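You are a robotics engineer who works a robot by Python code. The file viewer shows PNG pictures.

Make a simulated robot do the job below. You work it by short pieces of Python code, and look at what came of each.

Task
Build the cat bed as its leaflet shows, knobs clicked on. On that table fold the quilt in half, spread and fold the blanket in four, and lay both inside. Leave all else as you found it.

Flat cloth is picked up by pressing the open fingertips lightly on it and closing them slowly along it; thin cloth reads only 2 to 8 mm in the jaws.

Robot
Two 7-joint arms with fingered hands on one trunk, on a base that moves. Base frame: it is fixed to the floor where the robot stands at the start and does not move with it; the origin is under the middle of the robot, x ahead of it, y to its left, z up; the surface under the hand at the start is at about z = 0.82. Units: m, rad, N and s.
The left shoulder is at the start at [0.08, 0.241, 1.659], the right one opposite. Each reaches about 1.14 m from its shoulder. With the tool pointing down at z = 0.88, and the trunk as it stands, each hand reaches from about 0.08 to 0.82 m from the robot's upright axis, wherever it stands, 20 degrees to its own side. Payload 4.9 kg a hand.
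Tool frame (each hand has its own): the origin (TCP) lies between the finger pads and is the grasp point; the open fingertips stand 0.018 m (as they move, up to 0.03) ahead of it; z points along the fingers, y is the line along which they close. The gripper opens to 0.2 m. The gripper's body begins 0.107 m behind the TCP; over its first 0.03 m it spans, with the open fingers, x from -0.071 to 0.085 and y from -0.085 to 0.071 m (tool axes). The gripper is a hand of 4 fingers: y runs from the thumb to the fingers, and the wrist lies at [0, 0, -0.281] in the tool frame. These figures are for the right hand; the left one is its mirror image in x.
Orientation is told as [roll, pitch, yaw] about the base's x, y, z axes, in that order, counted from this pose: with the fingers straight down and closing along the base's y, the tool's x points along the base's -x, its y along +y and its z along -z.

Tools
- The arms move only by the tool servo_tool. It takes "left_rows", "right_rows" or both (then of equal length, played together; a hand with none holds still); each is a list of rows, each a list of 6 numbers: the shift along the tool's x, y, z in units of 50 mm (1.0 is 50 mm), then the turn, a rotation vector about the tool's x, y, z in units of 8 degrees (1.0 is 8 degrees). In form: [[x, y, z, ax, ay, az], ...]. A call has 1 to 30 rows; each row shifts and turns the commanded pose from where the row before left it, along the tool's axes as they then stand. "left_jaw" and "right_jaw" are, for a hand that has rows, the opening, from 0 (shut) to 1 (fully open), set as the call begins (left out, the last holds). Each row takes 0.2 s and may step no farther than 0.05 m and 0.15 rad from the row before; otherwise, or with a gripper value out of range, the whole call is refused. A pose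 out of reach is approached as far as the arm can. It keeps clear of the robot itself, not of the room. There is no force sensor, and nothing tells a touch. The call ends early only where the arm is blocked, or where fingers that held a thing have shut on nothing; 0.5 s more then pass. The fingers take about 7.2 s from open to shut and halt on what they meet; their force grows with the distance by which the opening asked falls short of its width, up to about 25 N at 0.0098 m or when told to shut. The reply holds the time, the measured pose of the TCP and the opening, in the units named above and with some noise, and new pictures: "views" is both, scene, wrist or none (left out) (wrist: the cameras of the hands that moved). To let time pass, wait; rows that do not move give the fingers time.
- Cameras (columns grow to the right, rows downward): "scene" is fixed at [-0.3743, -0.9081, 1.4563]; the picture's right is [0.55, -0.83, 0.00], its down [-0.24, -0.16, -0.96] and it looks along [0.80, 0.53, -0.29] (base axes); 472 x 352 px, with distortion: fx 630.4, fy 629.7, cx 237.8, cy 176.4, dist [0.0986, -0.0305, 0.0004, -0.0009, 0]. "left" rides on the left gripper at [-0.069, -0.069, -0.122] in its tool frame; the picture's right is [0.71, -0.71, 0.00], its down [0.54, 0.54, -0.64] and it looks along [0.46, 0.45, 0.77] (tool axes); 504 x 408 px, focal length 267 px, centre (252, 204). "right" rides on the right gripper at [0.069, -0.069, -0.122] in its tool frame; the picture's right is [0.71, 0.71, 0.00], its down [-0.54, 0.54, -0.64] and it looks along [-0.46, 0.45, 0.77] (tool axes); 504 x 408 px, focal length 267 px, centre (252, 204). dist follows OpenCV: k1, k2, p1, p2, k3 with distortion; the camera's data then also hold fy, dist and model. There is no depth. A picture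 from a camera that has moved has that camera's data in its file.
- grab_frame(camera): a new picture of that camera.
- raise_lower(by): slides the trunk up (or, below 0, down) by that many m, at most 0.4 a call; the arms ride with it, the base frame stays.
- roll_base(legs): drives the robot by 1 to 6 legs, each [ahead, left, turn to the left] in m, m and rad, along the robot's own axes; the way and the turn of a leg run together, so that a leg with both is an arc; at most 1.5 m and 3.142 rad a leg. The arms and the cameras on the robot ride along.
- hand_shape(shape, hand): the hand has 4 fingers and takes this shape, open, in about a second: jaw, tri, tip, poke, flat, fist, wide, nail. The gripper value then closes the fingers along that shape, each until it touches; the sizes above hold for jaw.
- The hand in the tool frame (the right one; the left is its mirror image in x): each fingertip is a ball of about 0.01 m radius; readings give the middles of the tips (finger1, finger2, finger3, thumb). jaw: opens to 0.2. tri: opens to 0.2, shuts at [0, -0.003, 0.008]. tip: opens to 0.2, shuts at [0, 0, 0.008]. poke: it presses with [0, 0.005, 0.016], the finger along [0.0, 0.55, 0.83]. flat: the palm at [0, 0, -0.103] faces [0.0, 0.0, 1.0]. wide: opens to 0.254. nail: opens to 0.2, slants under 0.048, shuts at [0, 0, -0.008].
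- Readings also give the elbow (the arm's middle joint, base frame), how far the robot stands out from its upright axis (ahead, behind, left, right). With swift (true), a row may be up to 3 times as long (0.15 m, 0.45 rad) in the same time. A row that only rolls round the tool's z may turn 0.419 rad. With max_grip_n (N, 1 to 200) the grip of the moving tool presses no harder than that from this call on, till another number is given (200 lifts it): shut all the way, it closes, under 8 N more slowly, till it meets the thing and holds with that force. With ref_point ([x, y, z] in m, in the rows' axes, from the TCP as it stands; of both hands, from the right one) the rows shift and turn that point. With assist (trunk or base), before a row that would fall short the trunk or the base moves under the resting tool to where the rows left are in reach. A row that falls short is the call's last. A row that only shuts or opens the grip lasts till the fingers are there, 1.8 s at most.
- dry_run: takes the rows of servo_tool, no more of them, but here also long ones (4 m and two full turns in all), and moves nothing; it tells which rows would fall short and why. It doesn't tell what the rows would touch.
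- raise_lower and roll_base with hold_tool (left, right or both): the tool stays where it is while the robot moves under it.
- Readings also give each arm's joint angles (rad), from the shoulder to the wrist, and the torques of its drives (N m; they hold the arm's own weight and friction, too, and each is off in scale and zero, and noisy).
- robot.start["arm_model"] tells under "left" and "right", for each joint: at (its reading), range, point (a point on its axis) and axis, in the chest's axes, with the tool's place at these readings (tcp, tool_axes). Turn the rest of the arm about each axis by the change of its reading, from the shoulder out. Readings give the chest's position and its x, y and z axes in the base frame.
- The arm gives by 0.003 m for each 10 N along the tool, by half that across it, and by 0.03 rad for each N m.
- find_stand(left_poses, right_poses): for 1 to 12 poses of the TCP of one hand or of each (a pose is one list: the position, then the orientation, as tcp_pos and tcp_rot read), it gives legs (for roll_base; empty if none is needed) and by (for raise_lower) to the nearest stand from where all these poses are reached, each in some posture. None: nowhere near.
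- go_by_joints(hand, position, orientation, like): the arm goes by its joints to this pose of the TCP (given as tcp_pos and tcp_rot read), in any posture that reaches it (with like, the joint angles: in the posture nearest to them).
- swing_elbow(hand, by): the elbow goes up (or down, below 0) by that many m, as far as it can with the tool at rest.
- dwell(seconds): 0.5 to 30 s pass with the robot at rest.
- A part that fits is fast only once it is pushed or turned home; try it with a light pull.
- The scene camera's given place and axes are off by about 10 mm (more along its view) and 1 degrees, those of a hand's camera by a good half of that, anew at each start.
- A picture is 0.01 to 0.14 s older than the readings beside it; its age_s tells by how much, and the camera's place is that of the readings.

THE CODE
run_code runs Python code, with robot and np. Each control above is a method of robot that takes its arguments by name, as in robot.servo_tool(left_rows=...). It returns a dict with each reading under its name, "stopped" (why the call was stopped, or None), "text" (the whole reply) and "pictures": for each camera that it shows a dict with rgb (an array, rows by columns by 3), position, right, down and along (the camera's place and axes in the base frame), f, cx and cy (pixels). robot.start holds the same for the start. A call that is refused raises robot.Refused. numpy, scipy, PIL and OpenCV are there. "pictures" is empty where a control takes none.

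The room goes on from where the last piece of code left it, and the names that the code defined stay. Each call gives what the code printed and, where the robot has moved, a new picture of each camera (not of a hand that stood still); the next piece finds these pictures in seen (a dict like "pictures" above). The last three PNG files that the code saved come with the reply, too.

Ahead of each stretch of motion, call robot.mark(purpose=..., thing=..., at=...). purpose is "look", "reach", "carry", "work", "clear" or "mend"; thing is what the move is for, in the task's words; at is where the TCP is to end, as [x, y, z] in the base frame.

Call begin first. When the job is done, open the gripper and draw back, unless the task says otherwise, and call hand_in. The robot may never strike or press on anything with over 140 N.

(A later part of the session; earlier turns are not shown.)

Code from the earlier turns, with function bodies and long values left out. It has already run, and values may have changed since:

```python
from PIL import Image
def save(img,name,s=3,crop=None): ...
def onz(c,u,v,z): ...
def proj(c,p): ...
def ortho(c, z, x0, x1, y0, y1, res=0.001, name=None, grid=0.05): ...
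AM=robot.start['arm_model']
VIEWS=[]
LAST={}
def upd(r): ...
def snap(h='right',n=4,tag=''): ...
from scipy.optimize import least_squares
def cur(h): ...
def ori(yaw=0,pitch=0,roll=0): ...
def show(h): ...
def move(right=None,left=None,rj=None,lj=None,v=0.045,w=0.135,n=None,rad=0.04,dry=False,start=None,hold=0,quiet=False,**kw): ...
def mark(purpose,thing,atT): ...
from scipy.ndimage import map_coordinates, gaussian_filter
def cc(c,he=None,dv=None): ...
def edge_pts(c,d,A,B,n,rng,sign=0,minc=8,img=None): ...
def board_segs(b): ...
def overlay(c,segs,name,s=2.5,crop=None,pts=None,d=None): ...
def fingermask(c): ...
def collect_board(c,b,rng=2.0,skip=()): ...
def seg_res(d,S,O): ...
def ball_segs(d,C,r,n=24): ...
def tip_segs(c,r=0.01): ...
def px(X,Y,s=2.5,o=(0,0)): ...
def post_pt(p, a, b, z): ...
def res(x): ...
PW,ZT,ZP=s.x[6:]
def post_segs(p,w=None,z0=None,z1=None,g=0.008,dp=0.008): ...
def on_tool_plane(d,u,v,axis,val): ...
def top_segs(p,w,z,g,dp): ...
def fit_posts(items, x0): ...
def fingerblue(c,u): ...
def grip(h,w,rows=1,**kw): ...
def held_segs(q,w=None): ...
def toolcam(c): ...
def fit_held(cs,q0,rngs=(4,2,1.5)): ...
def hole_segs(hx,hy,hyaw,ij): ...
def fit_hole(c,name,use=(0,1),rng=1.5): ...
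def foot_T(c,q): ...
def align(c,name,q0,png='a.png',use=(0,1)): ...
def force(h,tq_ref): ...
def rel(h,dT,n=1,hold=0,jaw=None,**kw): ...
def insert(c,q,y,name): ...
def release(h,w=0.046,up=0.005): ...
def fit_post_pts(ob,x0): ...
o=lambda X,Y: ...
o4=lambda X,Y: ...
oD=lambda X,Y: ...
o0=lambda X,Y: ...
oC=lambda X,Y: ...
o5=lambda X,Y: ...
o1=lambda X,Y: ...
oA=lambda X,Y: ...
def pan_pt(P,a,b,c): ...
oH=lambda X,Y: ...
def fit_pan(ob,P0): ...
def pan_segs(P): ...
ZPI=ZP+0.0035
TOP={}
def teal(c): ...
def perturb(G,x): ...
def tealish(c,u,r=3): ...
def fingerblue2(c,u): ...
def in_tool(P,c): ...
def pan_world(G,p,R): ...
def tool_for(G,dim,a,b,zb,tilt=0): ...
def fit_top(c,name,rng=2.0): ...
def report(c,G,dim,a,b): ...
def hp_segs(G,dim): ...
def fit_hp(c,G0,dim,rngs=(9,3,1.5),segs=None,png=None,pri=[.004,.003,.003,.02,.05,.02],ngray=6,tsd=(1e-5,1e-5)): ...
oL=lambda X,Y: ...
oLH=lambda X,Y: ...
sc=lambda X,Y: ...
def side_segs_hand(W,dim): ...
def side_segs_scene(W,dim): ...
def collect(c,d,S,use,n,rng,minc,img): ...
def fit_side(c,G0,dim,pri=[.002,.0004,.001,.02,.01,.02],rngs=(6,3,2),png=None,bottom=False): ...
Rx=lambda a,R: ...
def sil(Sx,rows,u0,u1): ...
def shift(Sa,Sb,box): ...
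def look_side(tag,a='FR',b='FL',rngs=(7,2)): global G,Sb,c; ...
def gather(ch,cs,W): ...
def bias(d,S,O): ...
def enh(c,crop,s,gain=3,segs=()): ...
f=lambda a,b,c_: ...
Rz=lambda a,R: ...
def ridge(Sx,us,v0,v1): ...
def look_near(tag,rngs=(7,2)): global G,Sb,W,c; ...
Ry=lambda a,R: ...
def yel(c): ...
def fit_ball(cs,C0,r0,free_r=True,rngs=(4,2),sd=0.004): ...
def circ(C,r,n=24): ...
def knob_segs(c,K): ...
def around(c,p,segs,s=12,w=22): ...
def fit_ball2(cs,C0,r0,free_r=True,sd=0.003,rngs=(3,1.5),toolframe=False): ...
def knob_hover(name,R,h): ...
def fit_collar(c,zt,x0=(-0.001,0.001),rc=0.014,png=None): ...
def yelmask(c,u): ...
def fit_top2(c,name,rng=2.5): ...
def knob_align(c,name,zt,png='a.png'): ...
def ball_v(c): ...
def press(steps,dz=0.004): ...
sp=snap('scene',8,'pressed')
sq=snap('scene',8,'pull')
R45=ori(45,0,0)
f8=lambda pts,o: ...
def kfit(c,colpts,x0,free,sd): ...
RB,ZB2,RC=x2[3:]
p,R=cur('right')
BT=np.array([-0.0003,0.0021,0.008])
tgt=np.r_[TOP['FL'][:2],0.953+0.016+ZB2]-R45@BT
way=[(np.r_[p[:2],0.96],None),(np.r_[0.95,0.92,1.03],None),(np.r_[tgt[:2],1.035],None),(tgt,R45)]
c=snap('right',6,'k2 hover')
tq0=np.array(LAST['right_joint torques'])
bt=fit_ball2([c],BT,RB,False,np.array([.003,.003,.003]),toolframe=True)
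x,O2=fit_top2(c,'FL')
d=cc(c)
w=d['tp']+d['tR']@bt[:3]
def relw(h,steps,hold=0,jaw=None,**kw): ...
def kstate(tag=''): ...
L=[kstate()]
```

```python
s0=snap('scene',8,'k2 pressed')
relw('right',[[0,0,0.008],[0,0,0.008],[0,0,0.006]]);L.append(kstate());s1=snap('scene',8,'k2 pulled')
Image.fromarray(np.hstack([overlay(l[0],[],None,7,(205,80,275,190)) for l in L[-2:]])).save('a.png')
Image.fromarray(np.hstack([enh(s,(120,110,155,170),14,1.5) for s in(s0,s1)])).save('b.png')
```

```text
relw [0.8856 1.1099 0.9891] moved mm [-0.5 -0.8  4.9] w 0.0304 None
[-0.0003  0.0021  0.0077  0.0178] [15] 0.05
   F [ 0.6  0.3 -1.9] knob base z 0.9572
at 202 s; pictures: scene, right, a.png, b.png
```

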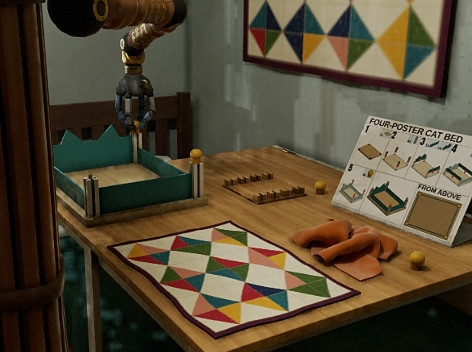

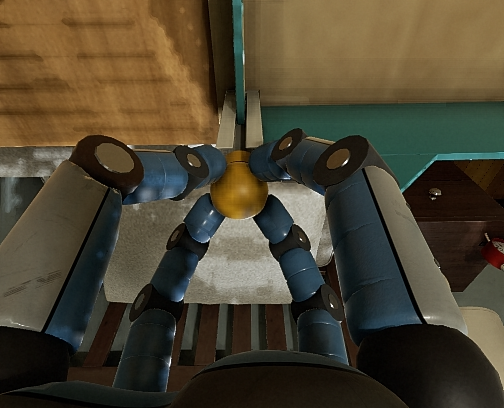

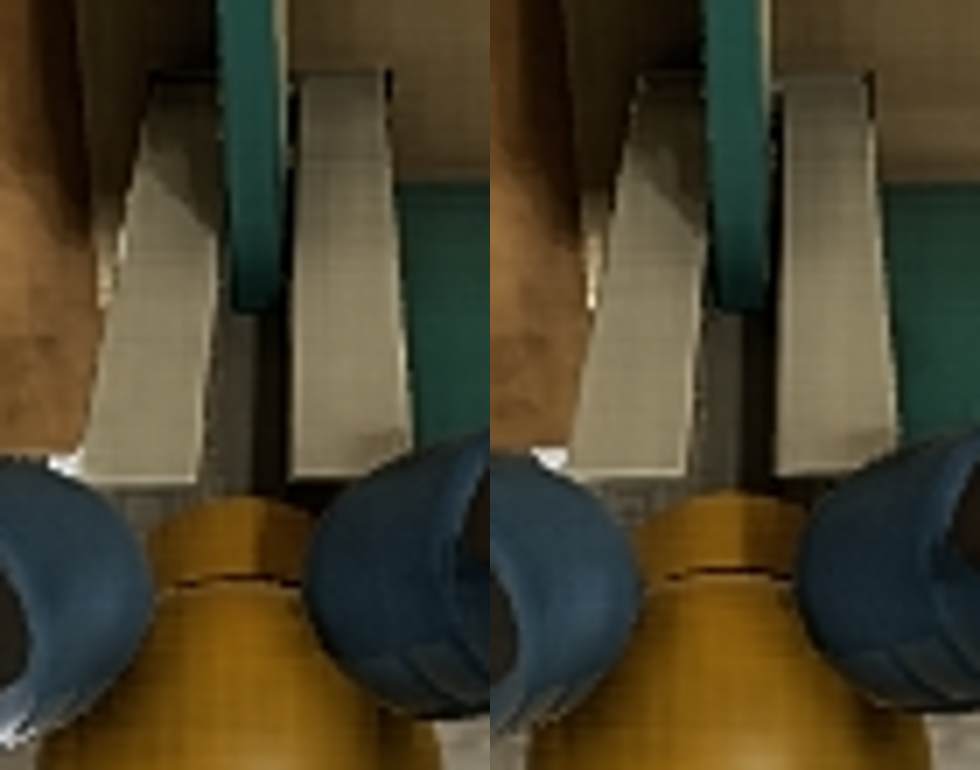

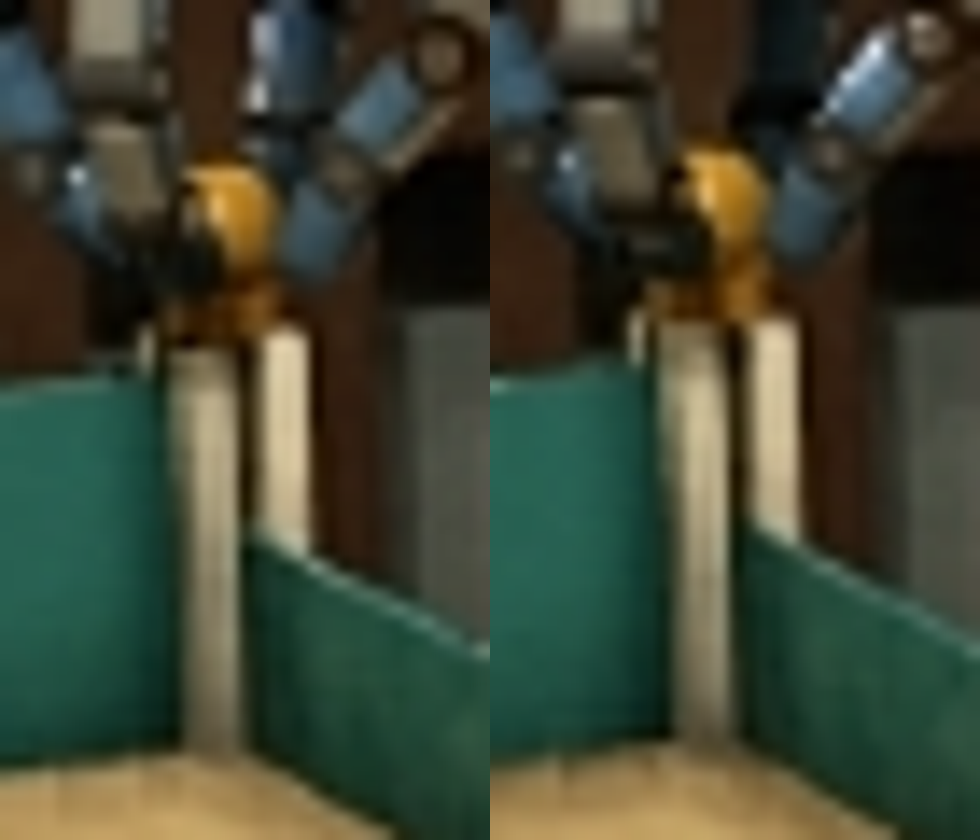

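```python
def shift2(Sa,Sb,box):
    A=gaussian_filter(np.asarray(Sa['rgb'],float),(.6,.6,0));B=gaussian_filter(np.asarray(Sb['rgb'],float),(.6,.6,0));yy,xx=np.mgrid[box[1]:box[3],box[0]:box[2]]
    f=lambda x:np.r_[np.concatenate([(map_coordinates(B[...,k],[yy+x[1],xx+x[0]],order=3)*x[2]+x[3]-A[yy,xx,k]).ravel() for k in range(3)]),x[0]*8]
    return least_squares(f,[0,0,1,0]).x[:2].round(2)
for nm,bx in dict(earR=(100,122,122,138),earL=(58,127,80,145),headbottom=(105,160,128,172),headbottomL=(70,166,90,178),sidetop=(142,148,160,162),sidebot=(140,162,158,178),k1=(188,146,204,166),baseFR=(195,194,210,208),baseNR=(82,212,98,228),foot=(120,176,160,192)).items(): print(nm,shift2(s0,s1,bx))
print('K1 pull')
for nm,bx in dict(earR=(100,122,122,138),sidetop=(150,150,170,166),baseFR=(198,194,210,208),basemid=(160,200,190,214),baseNR=(82,212,98,228),foot=(165,172,188,184)).items(): print(nm,shift2(sp,sq,bx))
Image.fromarray(np.vstack([overlay(l[0],[],None,2.4,(0,0,504,200)) for l in L[-2:]])).save('a.png')
```

```text
earR [-0.63 -0.95]
earL [-0.42 -0.07]
headbottom [ 1.21 -0.5 ]
headbottomL [-0.07 -0.11]
sidetop [ 0.12 -0.28]
sidebot [ 0.43 -0.24]
k1 [ 0.   -0.03]
baseFR [ 0.08 -0.03]
baseNR [-0.01  0.05]
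foot [-0.11 -0.  ]
K1 pull
earR [-0.06 -0.01]
sidetop [0.43 0.1 ]
baseFR [-0.01  0.02]
basemid [-0.47 -0.09]
baseNR [ 0.01 -0.04]
foot [ 0.6  -0.61]
at 202 s; pictures: a.png
```

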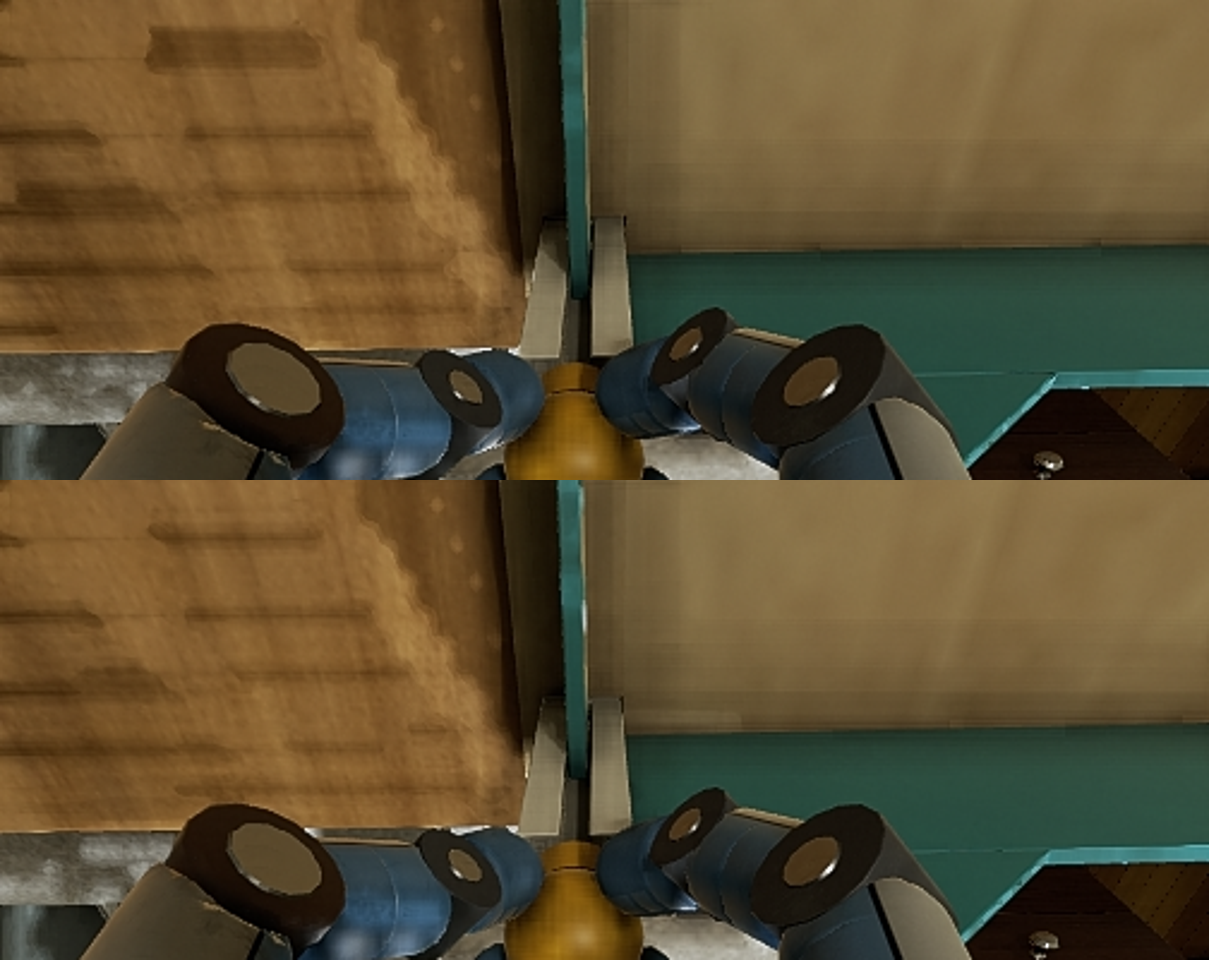

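```python
mark('work','second knob on the far left post',[0.8856,1.11,0.985])
relw('right',[[0,0,-0.003],[0,0,-0.004]])
L.append(kstate())
mark('clear','second knob on the far left post',[0.8856,1.11,1.03])
relw('right',[[0,0,0.003]],hold=2,jaw=0.05)
K3=np.array([1.294,0.559,0.845]);R3=Ry(-6,ori(-45,0,0));print(R3[:,2])
p,R=cur('right');g=K3-R3@BT
way=[(np.r_[p[:2],1.04],None),(np.r_[1.05,0.9,1.05],Ry(-4,ori(5,0,0))),(g+[-0.03,0.02,0.13],R3),(g+[-0.005,0,0.06],R3)]
move(right=way,dry=True);move(right=way+[(g,R3)],dry=True)
```

```text
relw [0.8855 1.1106 0.9853] moved mm [-0.1  0.7 -3.8] w 0.0304 None
[-0.0003  0.0021  0.0073  0.0178] [15] 0.21
   F [-1.6 -1.9  3.5] knob base z 0.9538
relw [0.8858 1.1098 0.9859] moved mm [ 0.3 -0.8  0.6] w 0.0519 None
[ 0.10452846  0.         -0.9945219 ]
20 rows: every row is in reach
right fingertips at the last pose, as now bent (base frame): [[1.39, 0.036, 0.901], [1.436, 0.019, 0.906], [1.415, -0.027, 0.906], [1.371, -0.008, 0.9]]
21 rows: every row is in reach
right fingertips at the last pose, as now bent (base frame): [[1.395, 0.034, 0.842], [1.441, 0.017, 0.847], [1.42, -0.029, 0.847], [1.376, -0.01, 0.841]]
at 204 s; pictures: scene, right
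```

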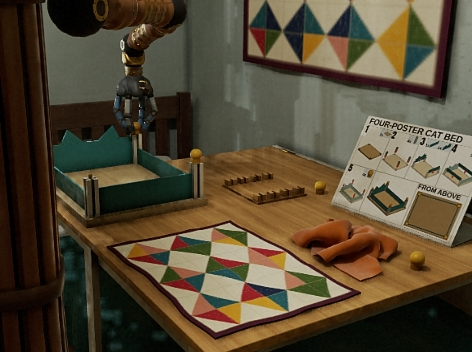

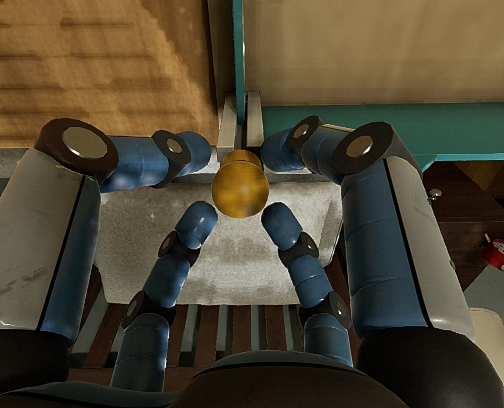

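```python
mark('reach','third knob',way[-1][0])
move(right=way)
c=snap('right',6,'k3');save(c['rgb'],'b.png',2.2);u=proj(cc(c),K3);print(u)
u=u.round().astype(int)
Image.fromarray(overlay(c,ball_segs(cc(c),K3,RB)+circ([*K3[:2],ZT],RC),None,7,(u[0]-50,u[1]-50,u[0]+50,u[1]+50))).save('a.png')
```

```text
right T [1.2871 0.5599 0.9112] rpy [  4.1   -4.2  -45.02] w 0.0515 q [1.417, 1.518, -2.152, 0.86, 1.868, -1.018, -0.164] elb [0.92 0.38 1.36]
   rows 20 err mm [ 0.6  2.2 -1.6] deg [-0.08  0.14  0.13] t 208.8
[238.33956504 142.98847289]
at 209 s; pictures: scene, right, b.png, a.png
```

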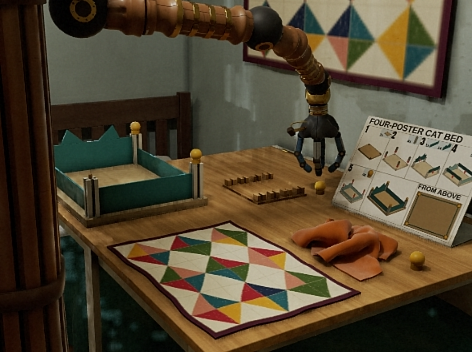

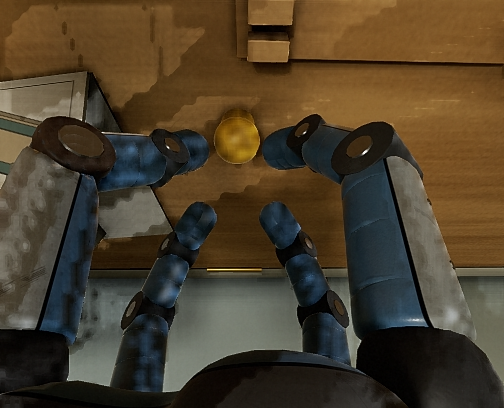

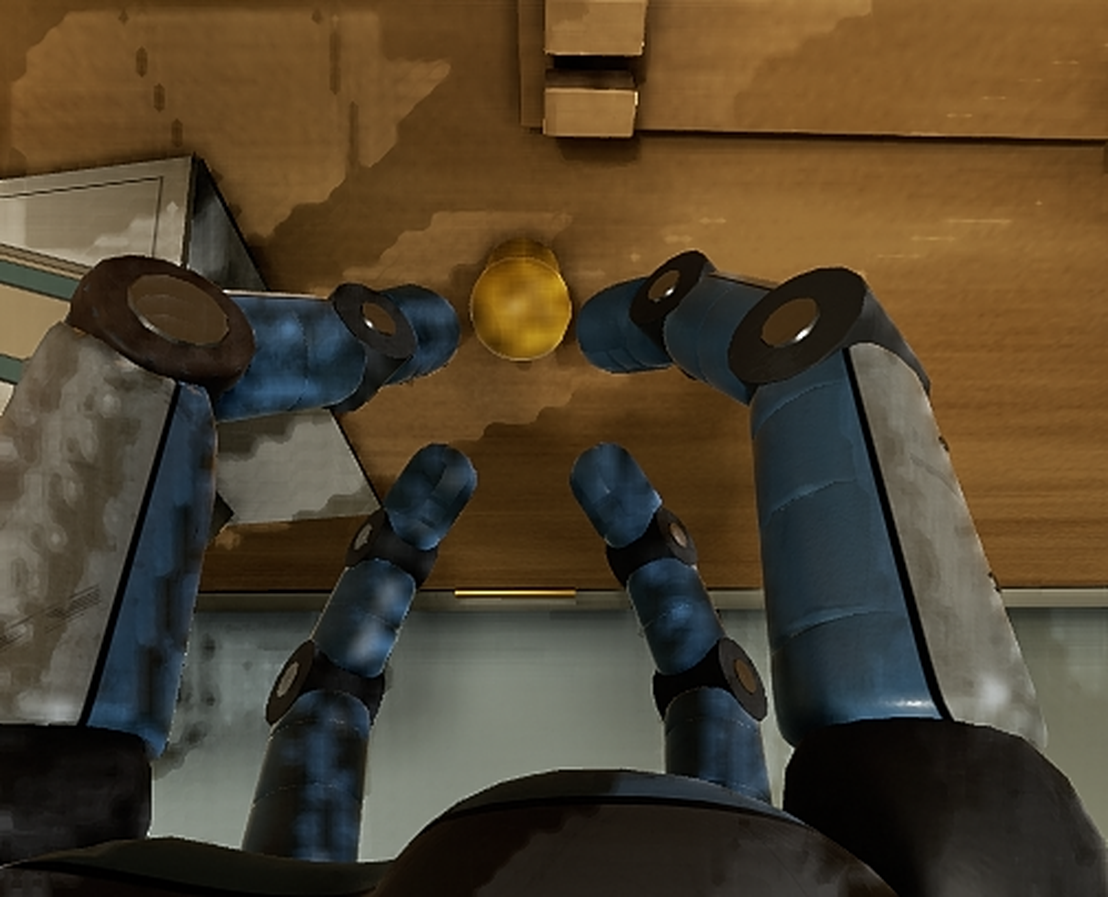

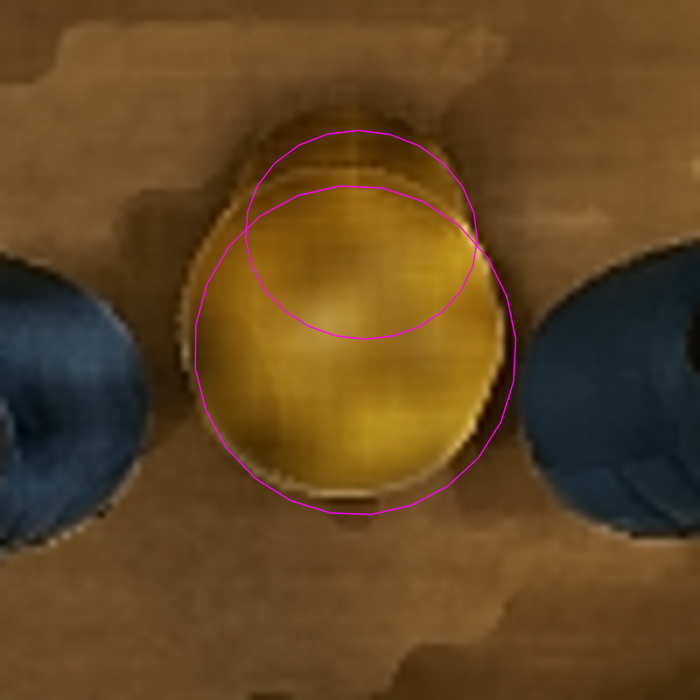

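```python
d=cc(c);K0=onz(d,u[0]-50+342/7-.5,u[1]-50+332/7-.5,0.845);print(K0)
b=fit_ball2([c],K0,RB,False,np.array([.004,.004,.0001]))
print('leaflet corner',onz(d,193/2.2,155/2.2,ZT),'rack',onz(d,520/2.2,127/2.2,ZT+.003),onz(d,545/2.2,135/2.2,ZT+.02))
K3=onz(d,*proj(d,b[:3]),0.845);g=K3-R3@BT;print(g)
mark('reach','third knob',g)
move(right=[(g,R3)],v=0.025,rj=0.046)
c=snap('right',6,'k3 low');d=cc(c)
b=fit_ball2([c],K3,RB,False,np.array([.003,.003,.003]));print('ball in tool',(d['tR'].T@(b[:3]-d['tp'])).round(4),BT)
Image.fromarray(overlay(c,ball_segs(cc(c),b[:3],RB)+circ([*b[:2],ZT],RC),None,7,(190,120,290,240))).save('a.png')
```

```text
[1.29125642 0.55755058 0.845     ]
[1.2916 0.5575 0.845  0.0178] [48] 0.22
leaflet corner [1.24975517 0.45170524 0.82076406] rack [1.23975281 0.5585355  0.82376406] [1.23646017 0.56639641 0.84076406]
[1.28912921 0.55625898 0.85277878]
right T [1.289  0.5554 0.8525] rpy [  4.1   -4.19 -44.98] w 0.0468 q [1.374, 1.401, -2.126, 0.709, 1.836, -0.995, -0.236] elb [0.91 0.4  1.31]
   rows 4 err mm [-0.2 -0.8 -0.3] deg [-0.07  0.14  0.16] t 210.2
[1.2922 0.557  0.8435 0.0178] [44] 0.29
ball in tool [-0.0006  0.0027  0.0092] [-0.0003  0.0021  0.008 ]
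at 210 s; pictures: scene, right, a.png
```

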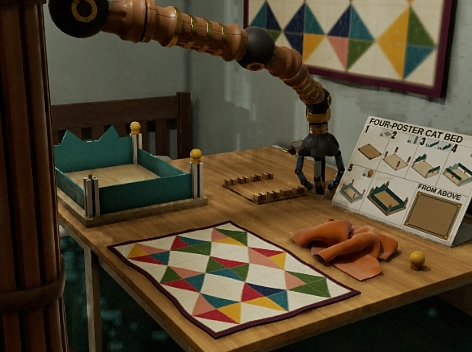

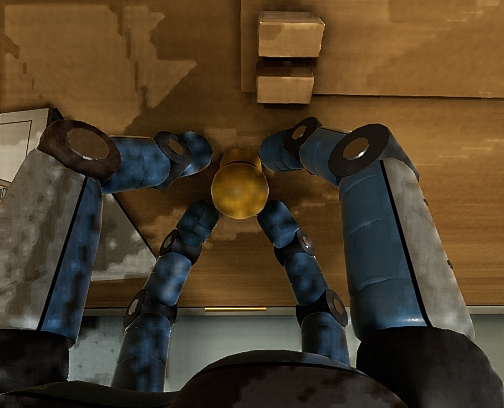

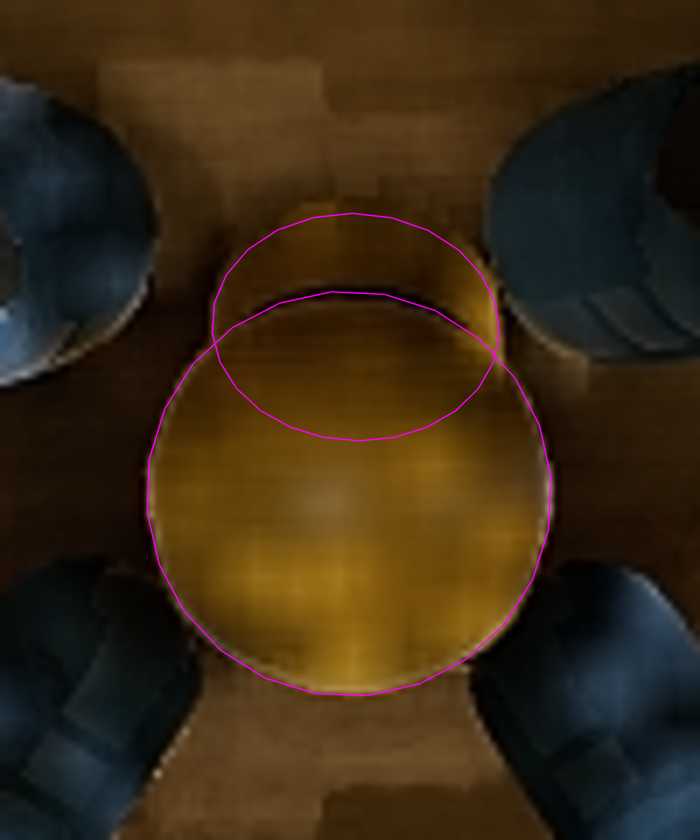

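```python
r=grip('right',0);T_=np.array(r['right_fingertips']);BT3=np.array([(T_[0,0]+T_[2,0])/2,(T_[1,1]+T_[3,1])/2,0.008])
p,R=cur('right');print('ball z',(p+R@BT3))
c=snap('right',6,'k3 held');b=fit_ball2([c],BT3,RB,False,np.array([.0002,.0002,.003]),toolframe=True)
R3b=Rz(90,R);tgt=np.r_[TOP['NL'][:2],0.953+0.016+ZB2]-R3b@BT3
way=[(p+[-0.03,0.01,0.12],R),(np.r_[0.95,0.82,1.055],Rz(45,R)),(np.r_[tgt[0]+.02,tgt[1]-0.03,1.055],R3b),(np.r_[tgt[:2],1.025],R3b),(tgt,R3b)]
r=move(right=way,dry=True)
```

```text
grip right 0.0328 [[0.0249, 0.0, 0.007], [-0.0001, 0.0264, 0.0071], [-0.0235, 0.0005, 0.0064], [0.0004, -0.0232, 0.007]] None t 211.7
ball z [1.29046904 0.55712212 0.8446052 ]
[0.0006 0.0017 0.0077 0.0178] [21] 0.24
25 rows: every row is in reach
right fingertips at the last pose, as now bent (base frame): [[0.926, 0.789, 0.992], [0.939, 0.823, 0.996], [0.97, 0.807, 0.996], [0.957, 0.777, 0.992]]
at 212 s; pictures: scene, right
```

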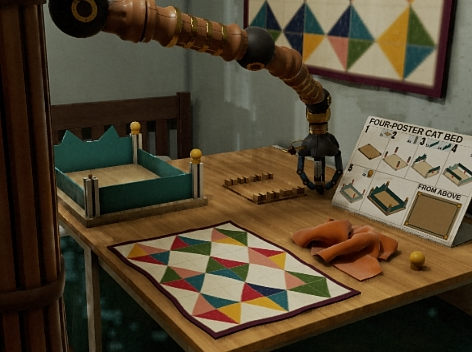

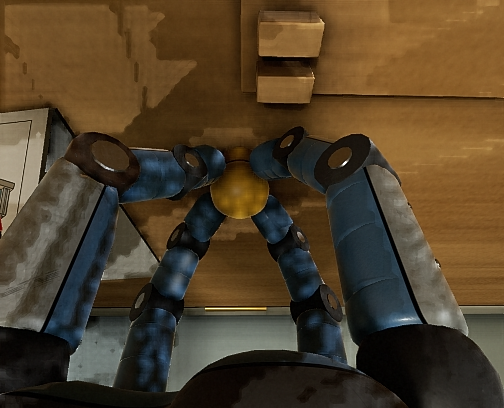

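```python
mark('carry','third knob to the near left post',tgt)
move(right=way)
BT=BT3.copy();BT[2]=0.0077
c=snap('right',6,'k3 hover');tq0=np.array(LAST['right_joint torques'])
bt=fit_ball2([c],BT,RB,False,np.array([.0002,.0002,.003]),toolframe=True)
x,O2=fit_top2(c,'NL');d=cc(c);w=d['tp']+d['tR']@BT;print('ball',w.round(4),'ball-post mm',((w-np.r_[x[:2],ZPI])*1000).round(2))
Image.fromarray(np.hstack([overlay(c,circ(w-[0,0,ZB2],RC),None,7,(190,90,290,230)),overlay(c,post_segs(x,None,ZPI-.03,ZPI),None,7,(190,90,290,230),[o[2] for o in O2])])).save('a.png')
```

```text
right T [0.5565 1.108  1.001 ] rpy [ 4.23 -4.57 44.71] w 0.0328 q [0.476, 1.674, -1.976, 1.614, 1.573, -1.087, 0.0] elb [0.78 0.76 1.44]
   rows 25 err mm [ 0.5  1.1 -0.1] deg [ 0.35 -0.17 -0.28] t 217.9
[0.0007 0.0018 0.007  0.0178] [21] 0.21
NL [0.5547 1.1084 0.0116] moved mm [0.31 0.05] 41
ball [0.555  1.1095 0.9934] ball-post mm [ 0.25  1.09 42.27]
at 218 s; pictures: scene, right, a.png
```

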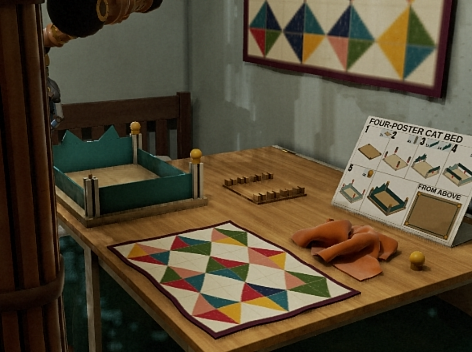

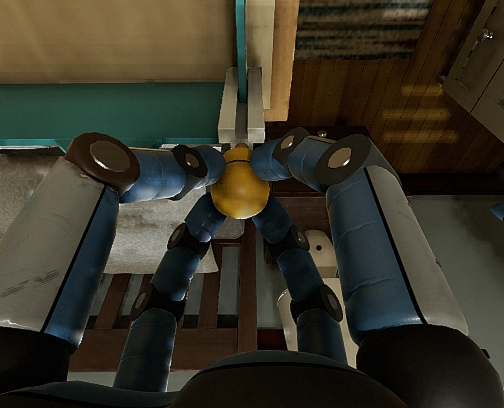

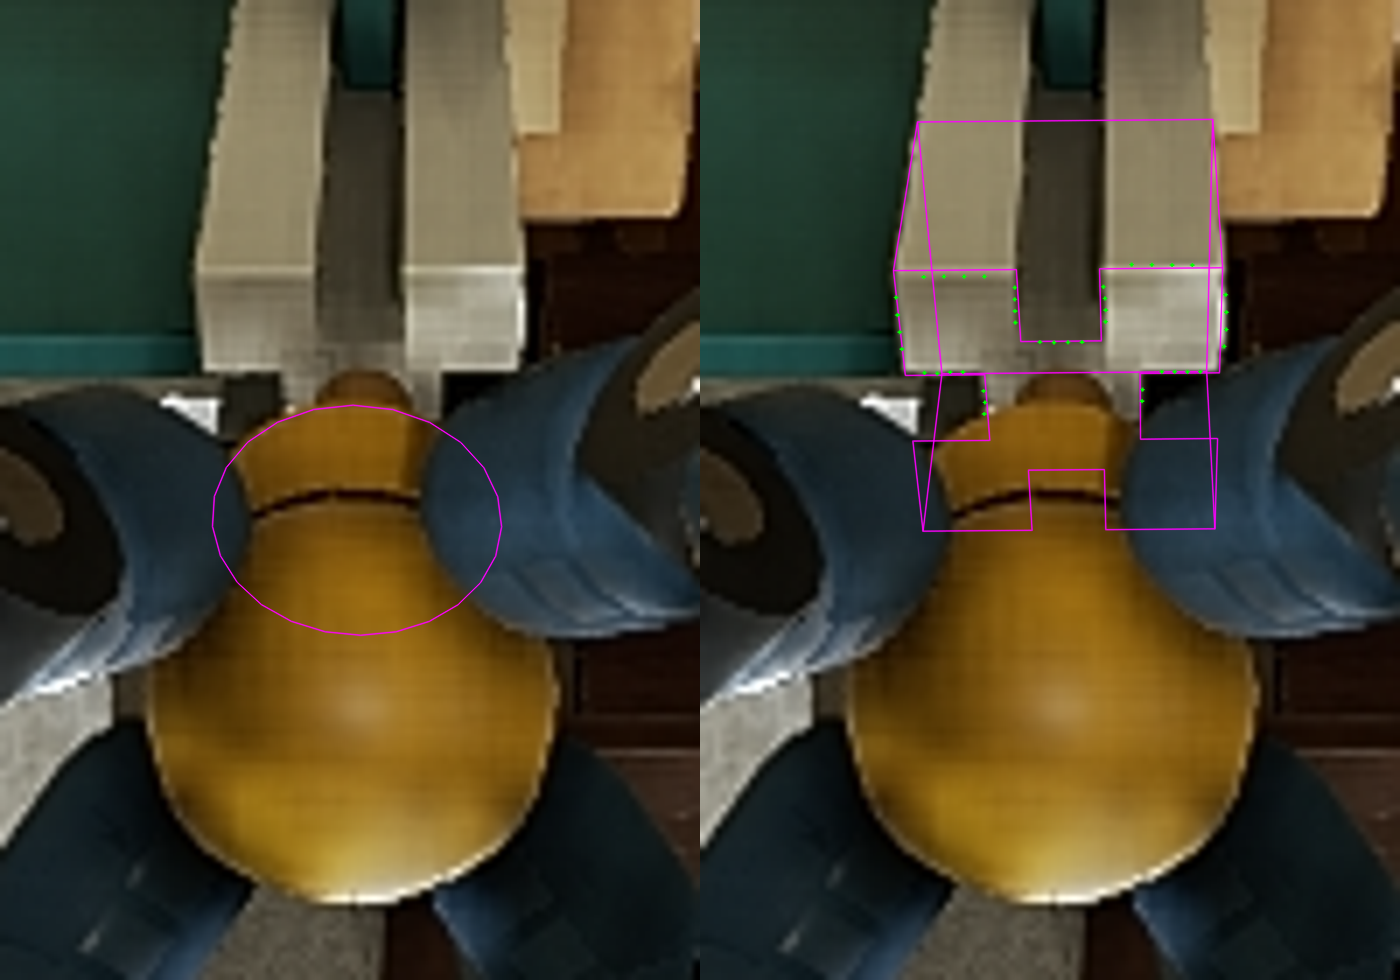

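```python
mark('work','third knob on the near left post',tgt-[0,0,0.016])
relw('right',[[-0.0002,-0.0013,-0.002],[0,0,-0.004],[0,0,-0.004],[0,0,-0.004]])
L=[kstate()]
if L[-1][1][2]<8 and L[-1][2]<0.957:
    relw('right',[[0,0,-0.002]]*2);L.append(kstate())
    relw('right',[[0,0,-0.003]]*3);L.append(kstate())
Image.fromarray(np.hstack([overlay(l[0],[],None,6,(205,100,275,230)) for l in L])).save('a.png')
```

```text
relw [0.5566 1.106  0.9868] moved mm [  0.1  -2.1 -14.2] w 0.0328 None
[0.0007 0.0017 0.0068 0.0178] [22] 0.18
   F [-1.5  1.5 -1.3] knob base z 0.9559
relw [0.5562 1.1065 0.9857] moved mm [-0.5  0.6 -1.1] w 0.0328 None
[0.0007 0.0017 0.0065 0.0178] [24] 0.19
   F [-0.1  2.5  3.2] knob base z 0.9552
relw [0.5557 1.1072 0.9836] moved mm [-0.4  0.7 -2.1] w 0.0335 None
[0.0007 0.0019 0.0056 0.0178] [24] 0.22
   F [-0.7 -0.5 20.8] knob base z 0.9539
at 221 s; pictures: scene, right, a.png
```

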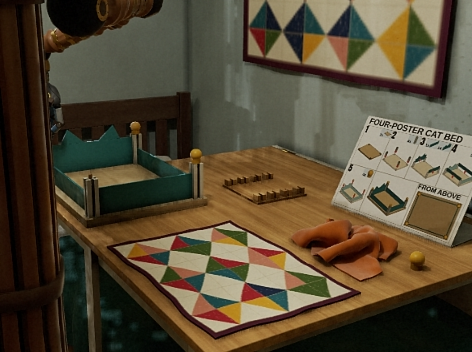

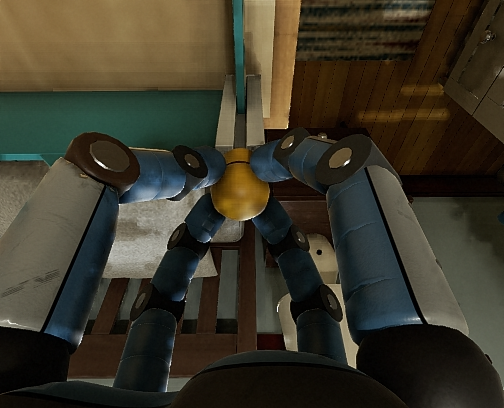

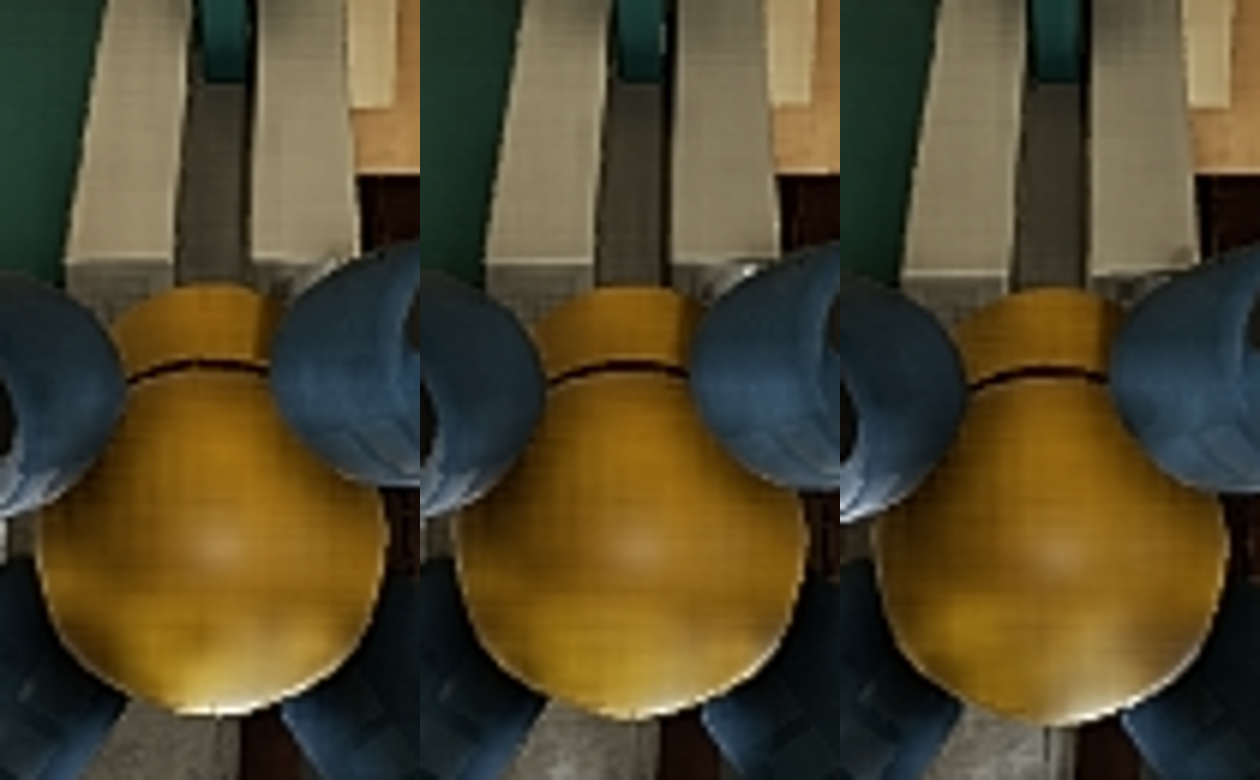

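```python
relw('right',[[0,0,-0.003],[0,0,0],[0,0,0.006],[0,0,0.006],[0,0,0.0055]]);L.append(kstate())
Image.fromarray(np.hstack([overlay(l[0],[],None,7,(205,65,295,180)) for l in L[-2:]])).save('a.png')
```

```text
relw [0.5559 1.1071 0.9889] moved mm [ 0.2 -0.2  5.3] w 0.0331 None
[0.0007 0.0016 0.0066 0.0178] [22] 0.18
   F [-1.9  2.4 -5. ] knob base z 0.9582
at 222 s; pictures: scene, right, a.png
```

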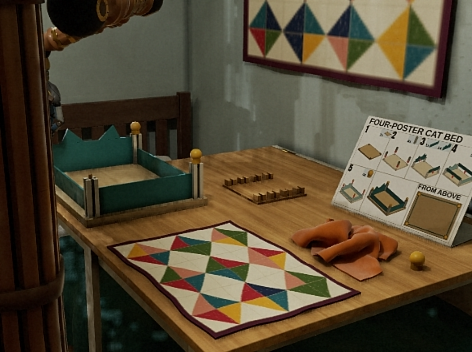

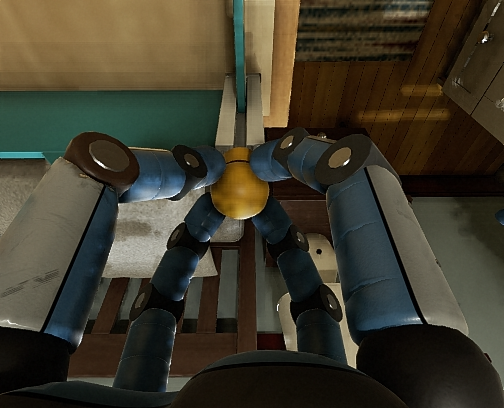

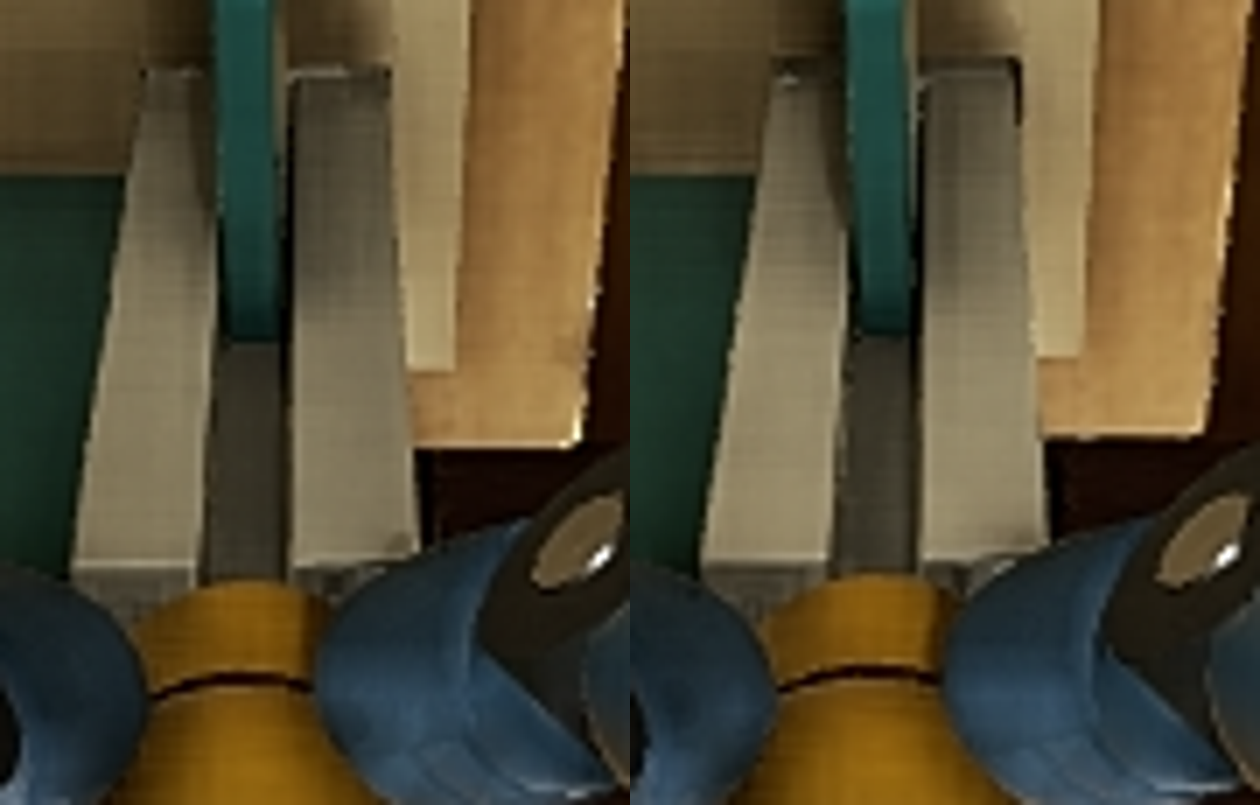

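```python
relw('right',[[0,0,-0.004],[0,0,-0.0045]])
L.append(kstate())
mark('clear','third knob on the near left post',[0.556,1.107,1.06])
relw('right',[[0,0,0.003]],hold=2,jaw=0.05)
c=snap('right',4,'k3 released')
Image.fromarray(overlay(c,[],None,6,(195,65,295,230))).save('a.png')
show('left');print(LAST.keys())
print([(i,v['tag']) for i,v in enumerate(VIEWS) if v.get('hand')!='scene'][:60])
```

```text
relw [0.556  1.107  0.9843] moved mm [ 0.1 -0.  -4.6] w 0.0335 None
[0.0007 0.0016 0.0061 0.0178] [21] 0.18
   F [-1.4  2.8  5.2] knob base z 0.9541
relw [0.5562 1.1066 0.9831] moved mm [ 0.2 -0.4 -1.1] w 0.0491 None
left T [0.1429 1.1789 0.8606] rpy [-0.01 -0.15 69.85] w 0.2001 q [-0.737, 0.829, 1.457, 1.656, -0.827, -1.709, 0.752] elb [0.3  0.79 1.11]
dict_keys(['stopped', 'text', 't', 'left_tcp_pos', 'left_tcp_rot', 'left_gripper_width', 'left_shape', 'left_fingertips', 'left_joint angles', 'left_joint torques', 'left_elbow', 'right_tcp_pos', 'right_tcp_rot', 'right_gripper_width', 'right_shape', 'right_fingertips', 'right_joint angles', 'right_joint torques', 'right_elbow', 'trunk travel left (down, up)', 'robot x, y, heading', 'stands out', 'chest position', 'chest axes', 'arm_model', "right joints allow a turn about the tool's z of"])
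[(0, 'start'), (1, 'start'), (3, 'mid'), (5, 'stand'), (7, 'stand'), (8, 'way1'), (9, 'way2'), (10, 'overB'), (12, 'atB'), (13, 'gripB'), (14, 'liftB'), (15, 'overNR'), (16, 'inNR'), (17, 'seatNR'), (18, ''), (19, ''), (20, 'atA'), (21, 'overFR'), (22, 'seatFR'), (23, 'toC'), (24, 'toC2'), (25, 'overC'), (26, 'atC'), (27, 'overNL'), (28, 'overNL2'), (29, 'seatNL'), (30, 'overD'), (31, 'atD'), (32, 'overFL'), (33, 'seatFL'), (34, 'FLfree'), (35, 'overHead'), (36, 'atHead'), (37, 'gripHead'), (38, 'liftHead'), (40, 'overL'), (41, 'overL2'), (42, 'inL'), (43, 'seatL'), (44, 'overFoot'), (46, 'gripFoot'), (47, 'liftFoot'), (48, 'overR'), (49, 'overR2'), (50, 'inR'), (51, 'seatR'), (52, 'freeR'), (53, 'overS2'), (54, 'atS2'), (56, 'atS2b'), (58, 'gripS2'), (60, 'overFar'), (62, 'overFar2'), (64, 'inFar'), (66, 'inFar2'), (68, 'inFar3'), (69, 'inFar4'), (71, 'inFar5'), (73, 'inFar6'), (75, 'inFar7')]
at 224 s; pictures: scene, right, a.png
```

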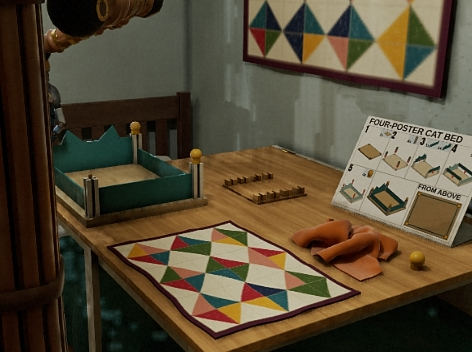

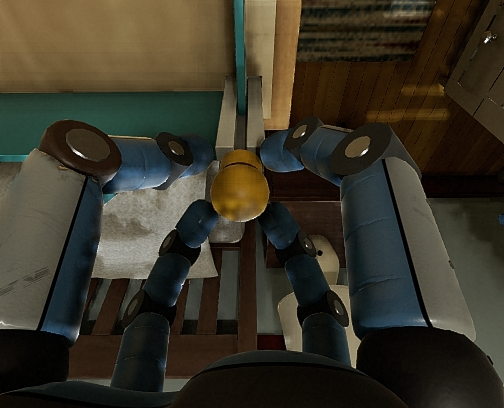

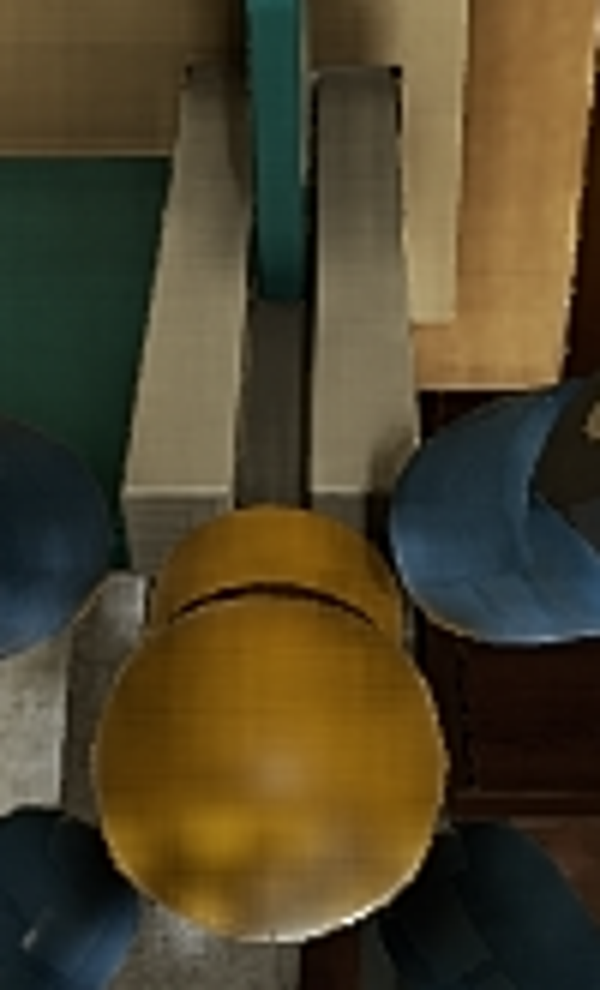

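```python
S=snap('scene',12,'cloth0')
save(S['rgb'],'a.png',9,(280,205,400,290))
ortho(cc(S),ZT+.003,0.48,1.35,-0.15,0.72,0.0008,'b.png',0.1)
for h in('left','right'):
    m=AM[h];print(h)
    for i in range(7): print(i,m['at'][i],m['range'][i],m['point'][i],m['axis'][i])
    print(m['tcp'],m['tool_axes'])
print(LAST['chest position'],LAST['chest axes'],LAST['stands out'])
```

```text
left
0 -0.69726 [-1.8675, 1.8675] [0.086, 0.2572, 0.1066] [0.0034, 0.0092, 1.0]
1 0.83549 [-1.15192, 2.16421] [0.0856, 0.2562, -0.0037] [-0.6421, -0.7666, 0.0092]
2 1.44723 [-2.56563, 2.56563] [0.1616, 0.1915, -0.0934] [-0.5662, 0.4824, 0.6684]
3 1.61932 [0.03491, 2.56563] [0.3679, 0.0698, -0.2992] [0.4337, -0.5152, 0.7392]
4 -0.82938 [-2.86234, 2.86234] [0.4816, 0.1478, -0.3115] [-0.6726, -0.731, -0.1149]
5 -1.70274 [-2.00713, 2.00713] [0.6704, 0.353, -0.2792] [0.7351, -0.6779, 0.0099]
6 0.74578 [-3.00197, 3.00197] [0.6701, 0.3517, -0.3492] [0.0041, 0.019, 0.9998]
[0.6692, 0.3477, -0.5599] [[-1.0, -0.0007, 0.0041], [-0.0008, 0.9998, -0.019], [-0.0041, -0.019, -0.9998]]
right
0 0.79308 [-1.8675, 1.8675] [0.086, -0.2247, 0.1111] [-0.0034, -0.0092, -1.0]
1 0.85434 [-1.15192, 2.16421] [0.0857, -0.2257, 0.0007] [-0.7125, -0.7017, 0.0089]
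2 -1.41895 [-2.56563, 2.56563] [0.1564, -0.2986, -0.0869] [0.527, -0.5434, -0.6535]
3 1.57586 [0.03491, 2.56563] [0.3534, -0.4428, -0.2871] [0.3502, -0.5618, 0.7495]
4 0.84369 [-2.86234, 2.86234] [0.4773, -0.3824, -0.2997] [0.7717, 0.6266, 0.1091]
5 -1.69471 [-2.00713, 2.00713] [0.6939, -0.2066, -0.2691] [0.6294, -0.777, 0.0104]
6 -0.89117 [-3.00197, 3.00197] [0.6936, -0.2078, -0.3391] [-0.0049, -0.0173, -0.9998]
[0.6925, -0.2114, -0.5498] [[-1.0, -0.0011, 0.0049], [-0.0012, 0.9998, -0.0173], [-0.0049, -0.0173, -0.9998]]
[0.3846, 0.3234, 1.4132] [[0.688, 0.7257, -0.0052], [-0.7257, 0.6881, 0.0006], [0.004, 0.0034, 1.0]] [0.82, 0.3, 0.45, 0.5]
at 224 s; pictures: a.png, b.png
```

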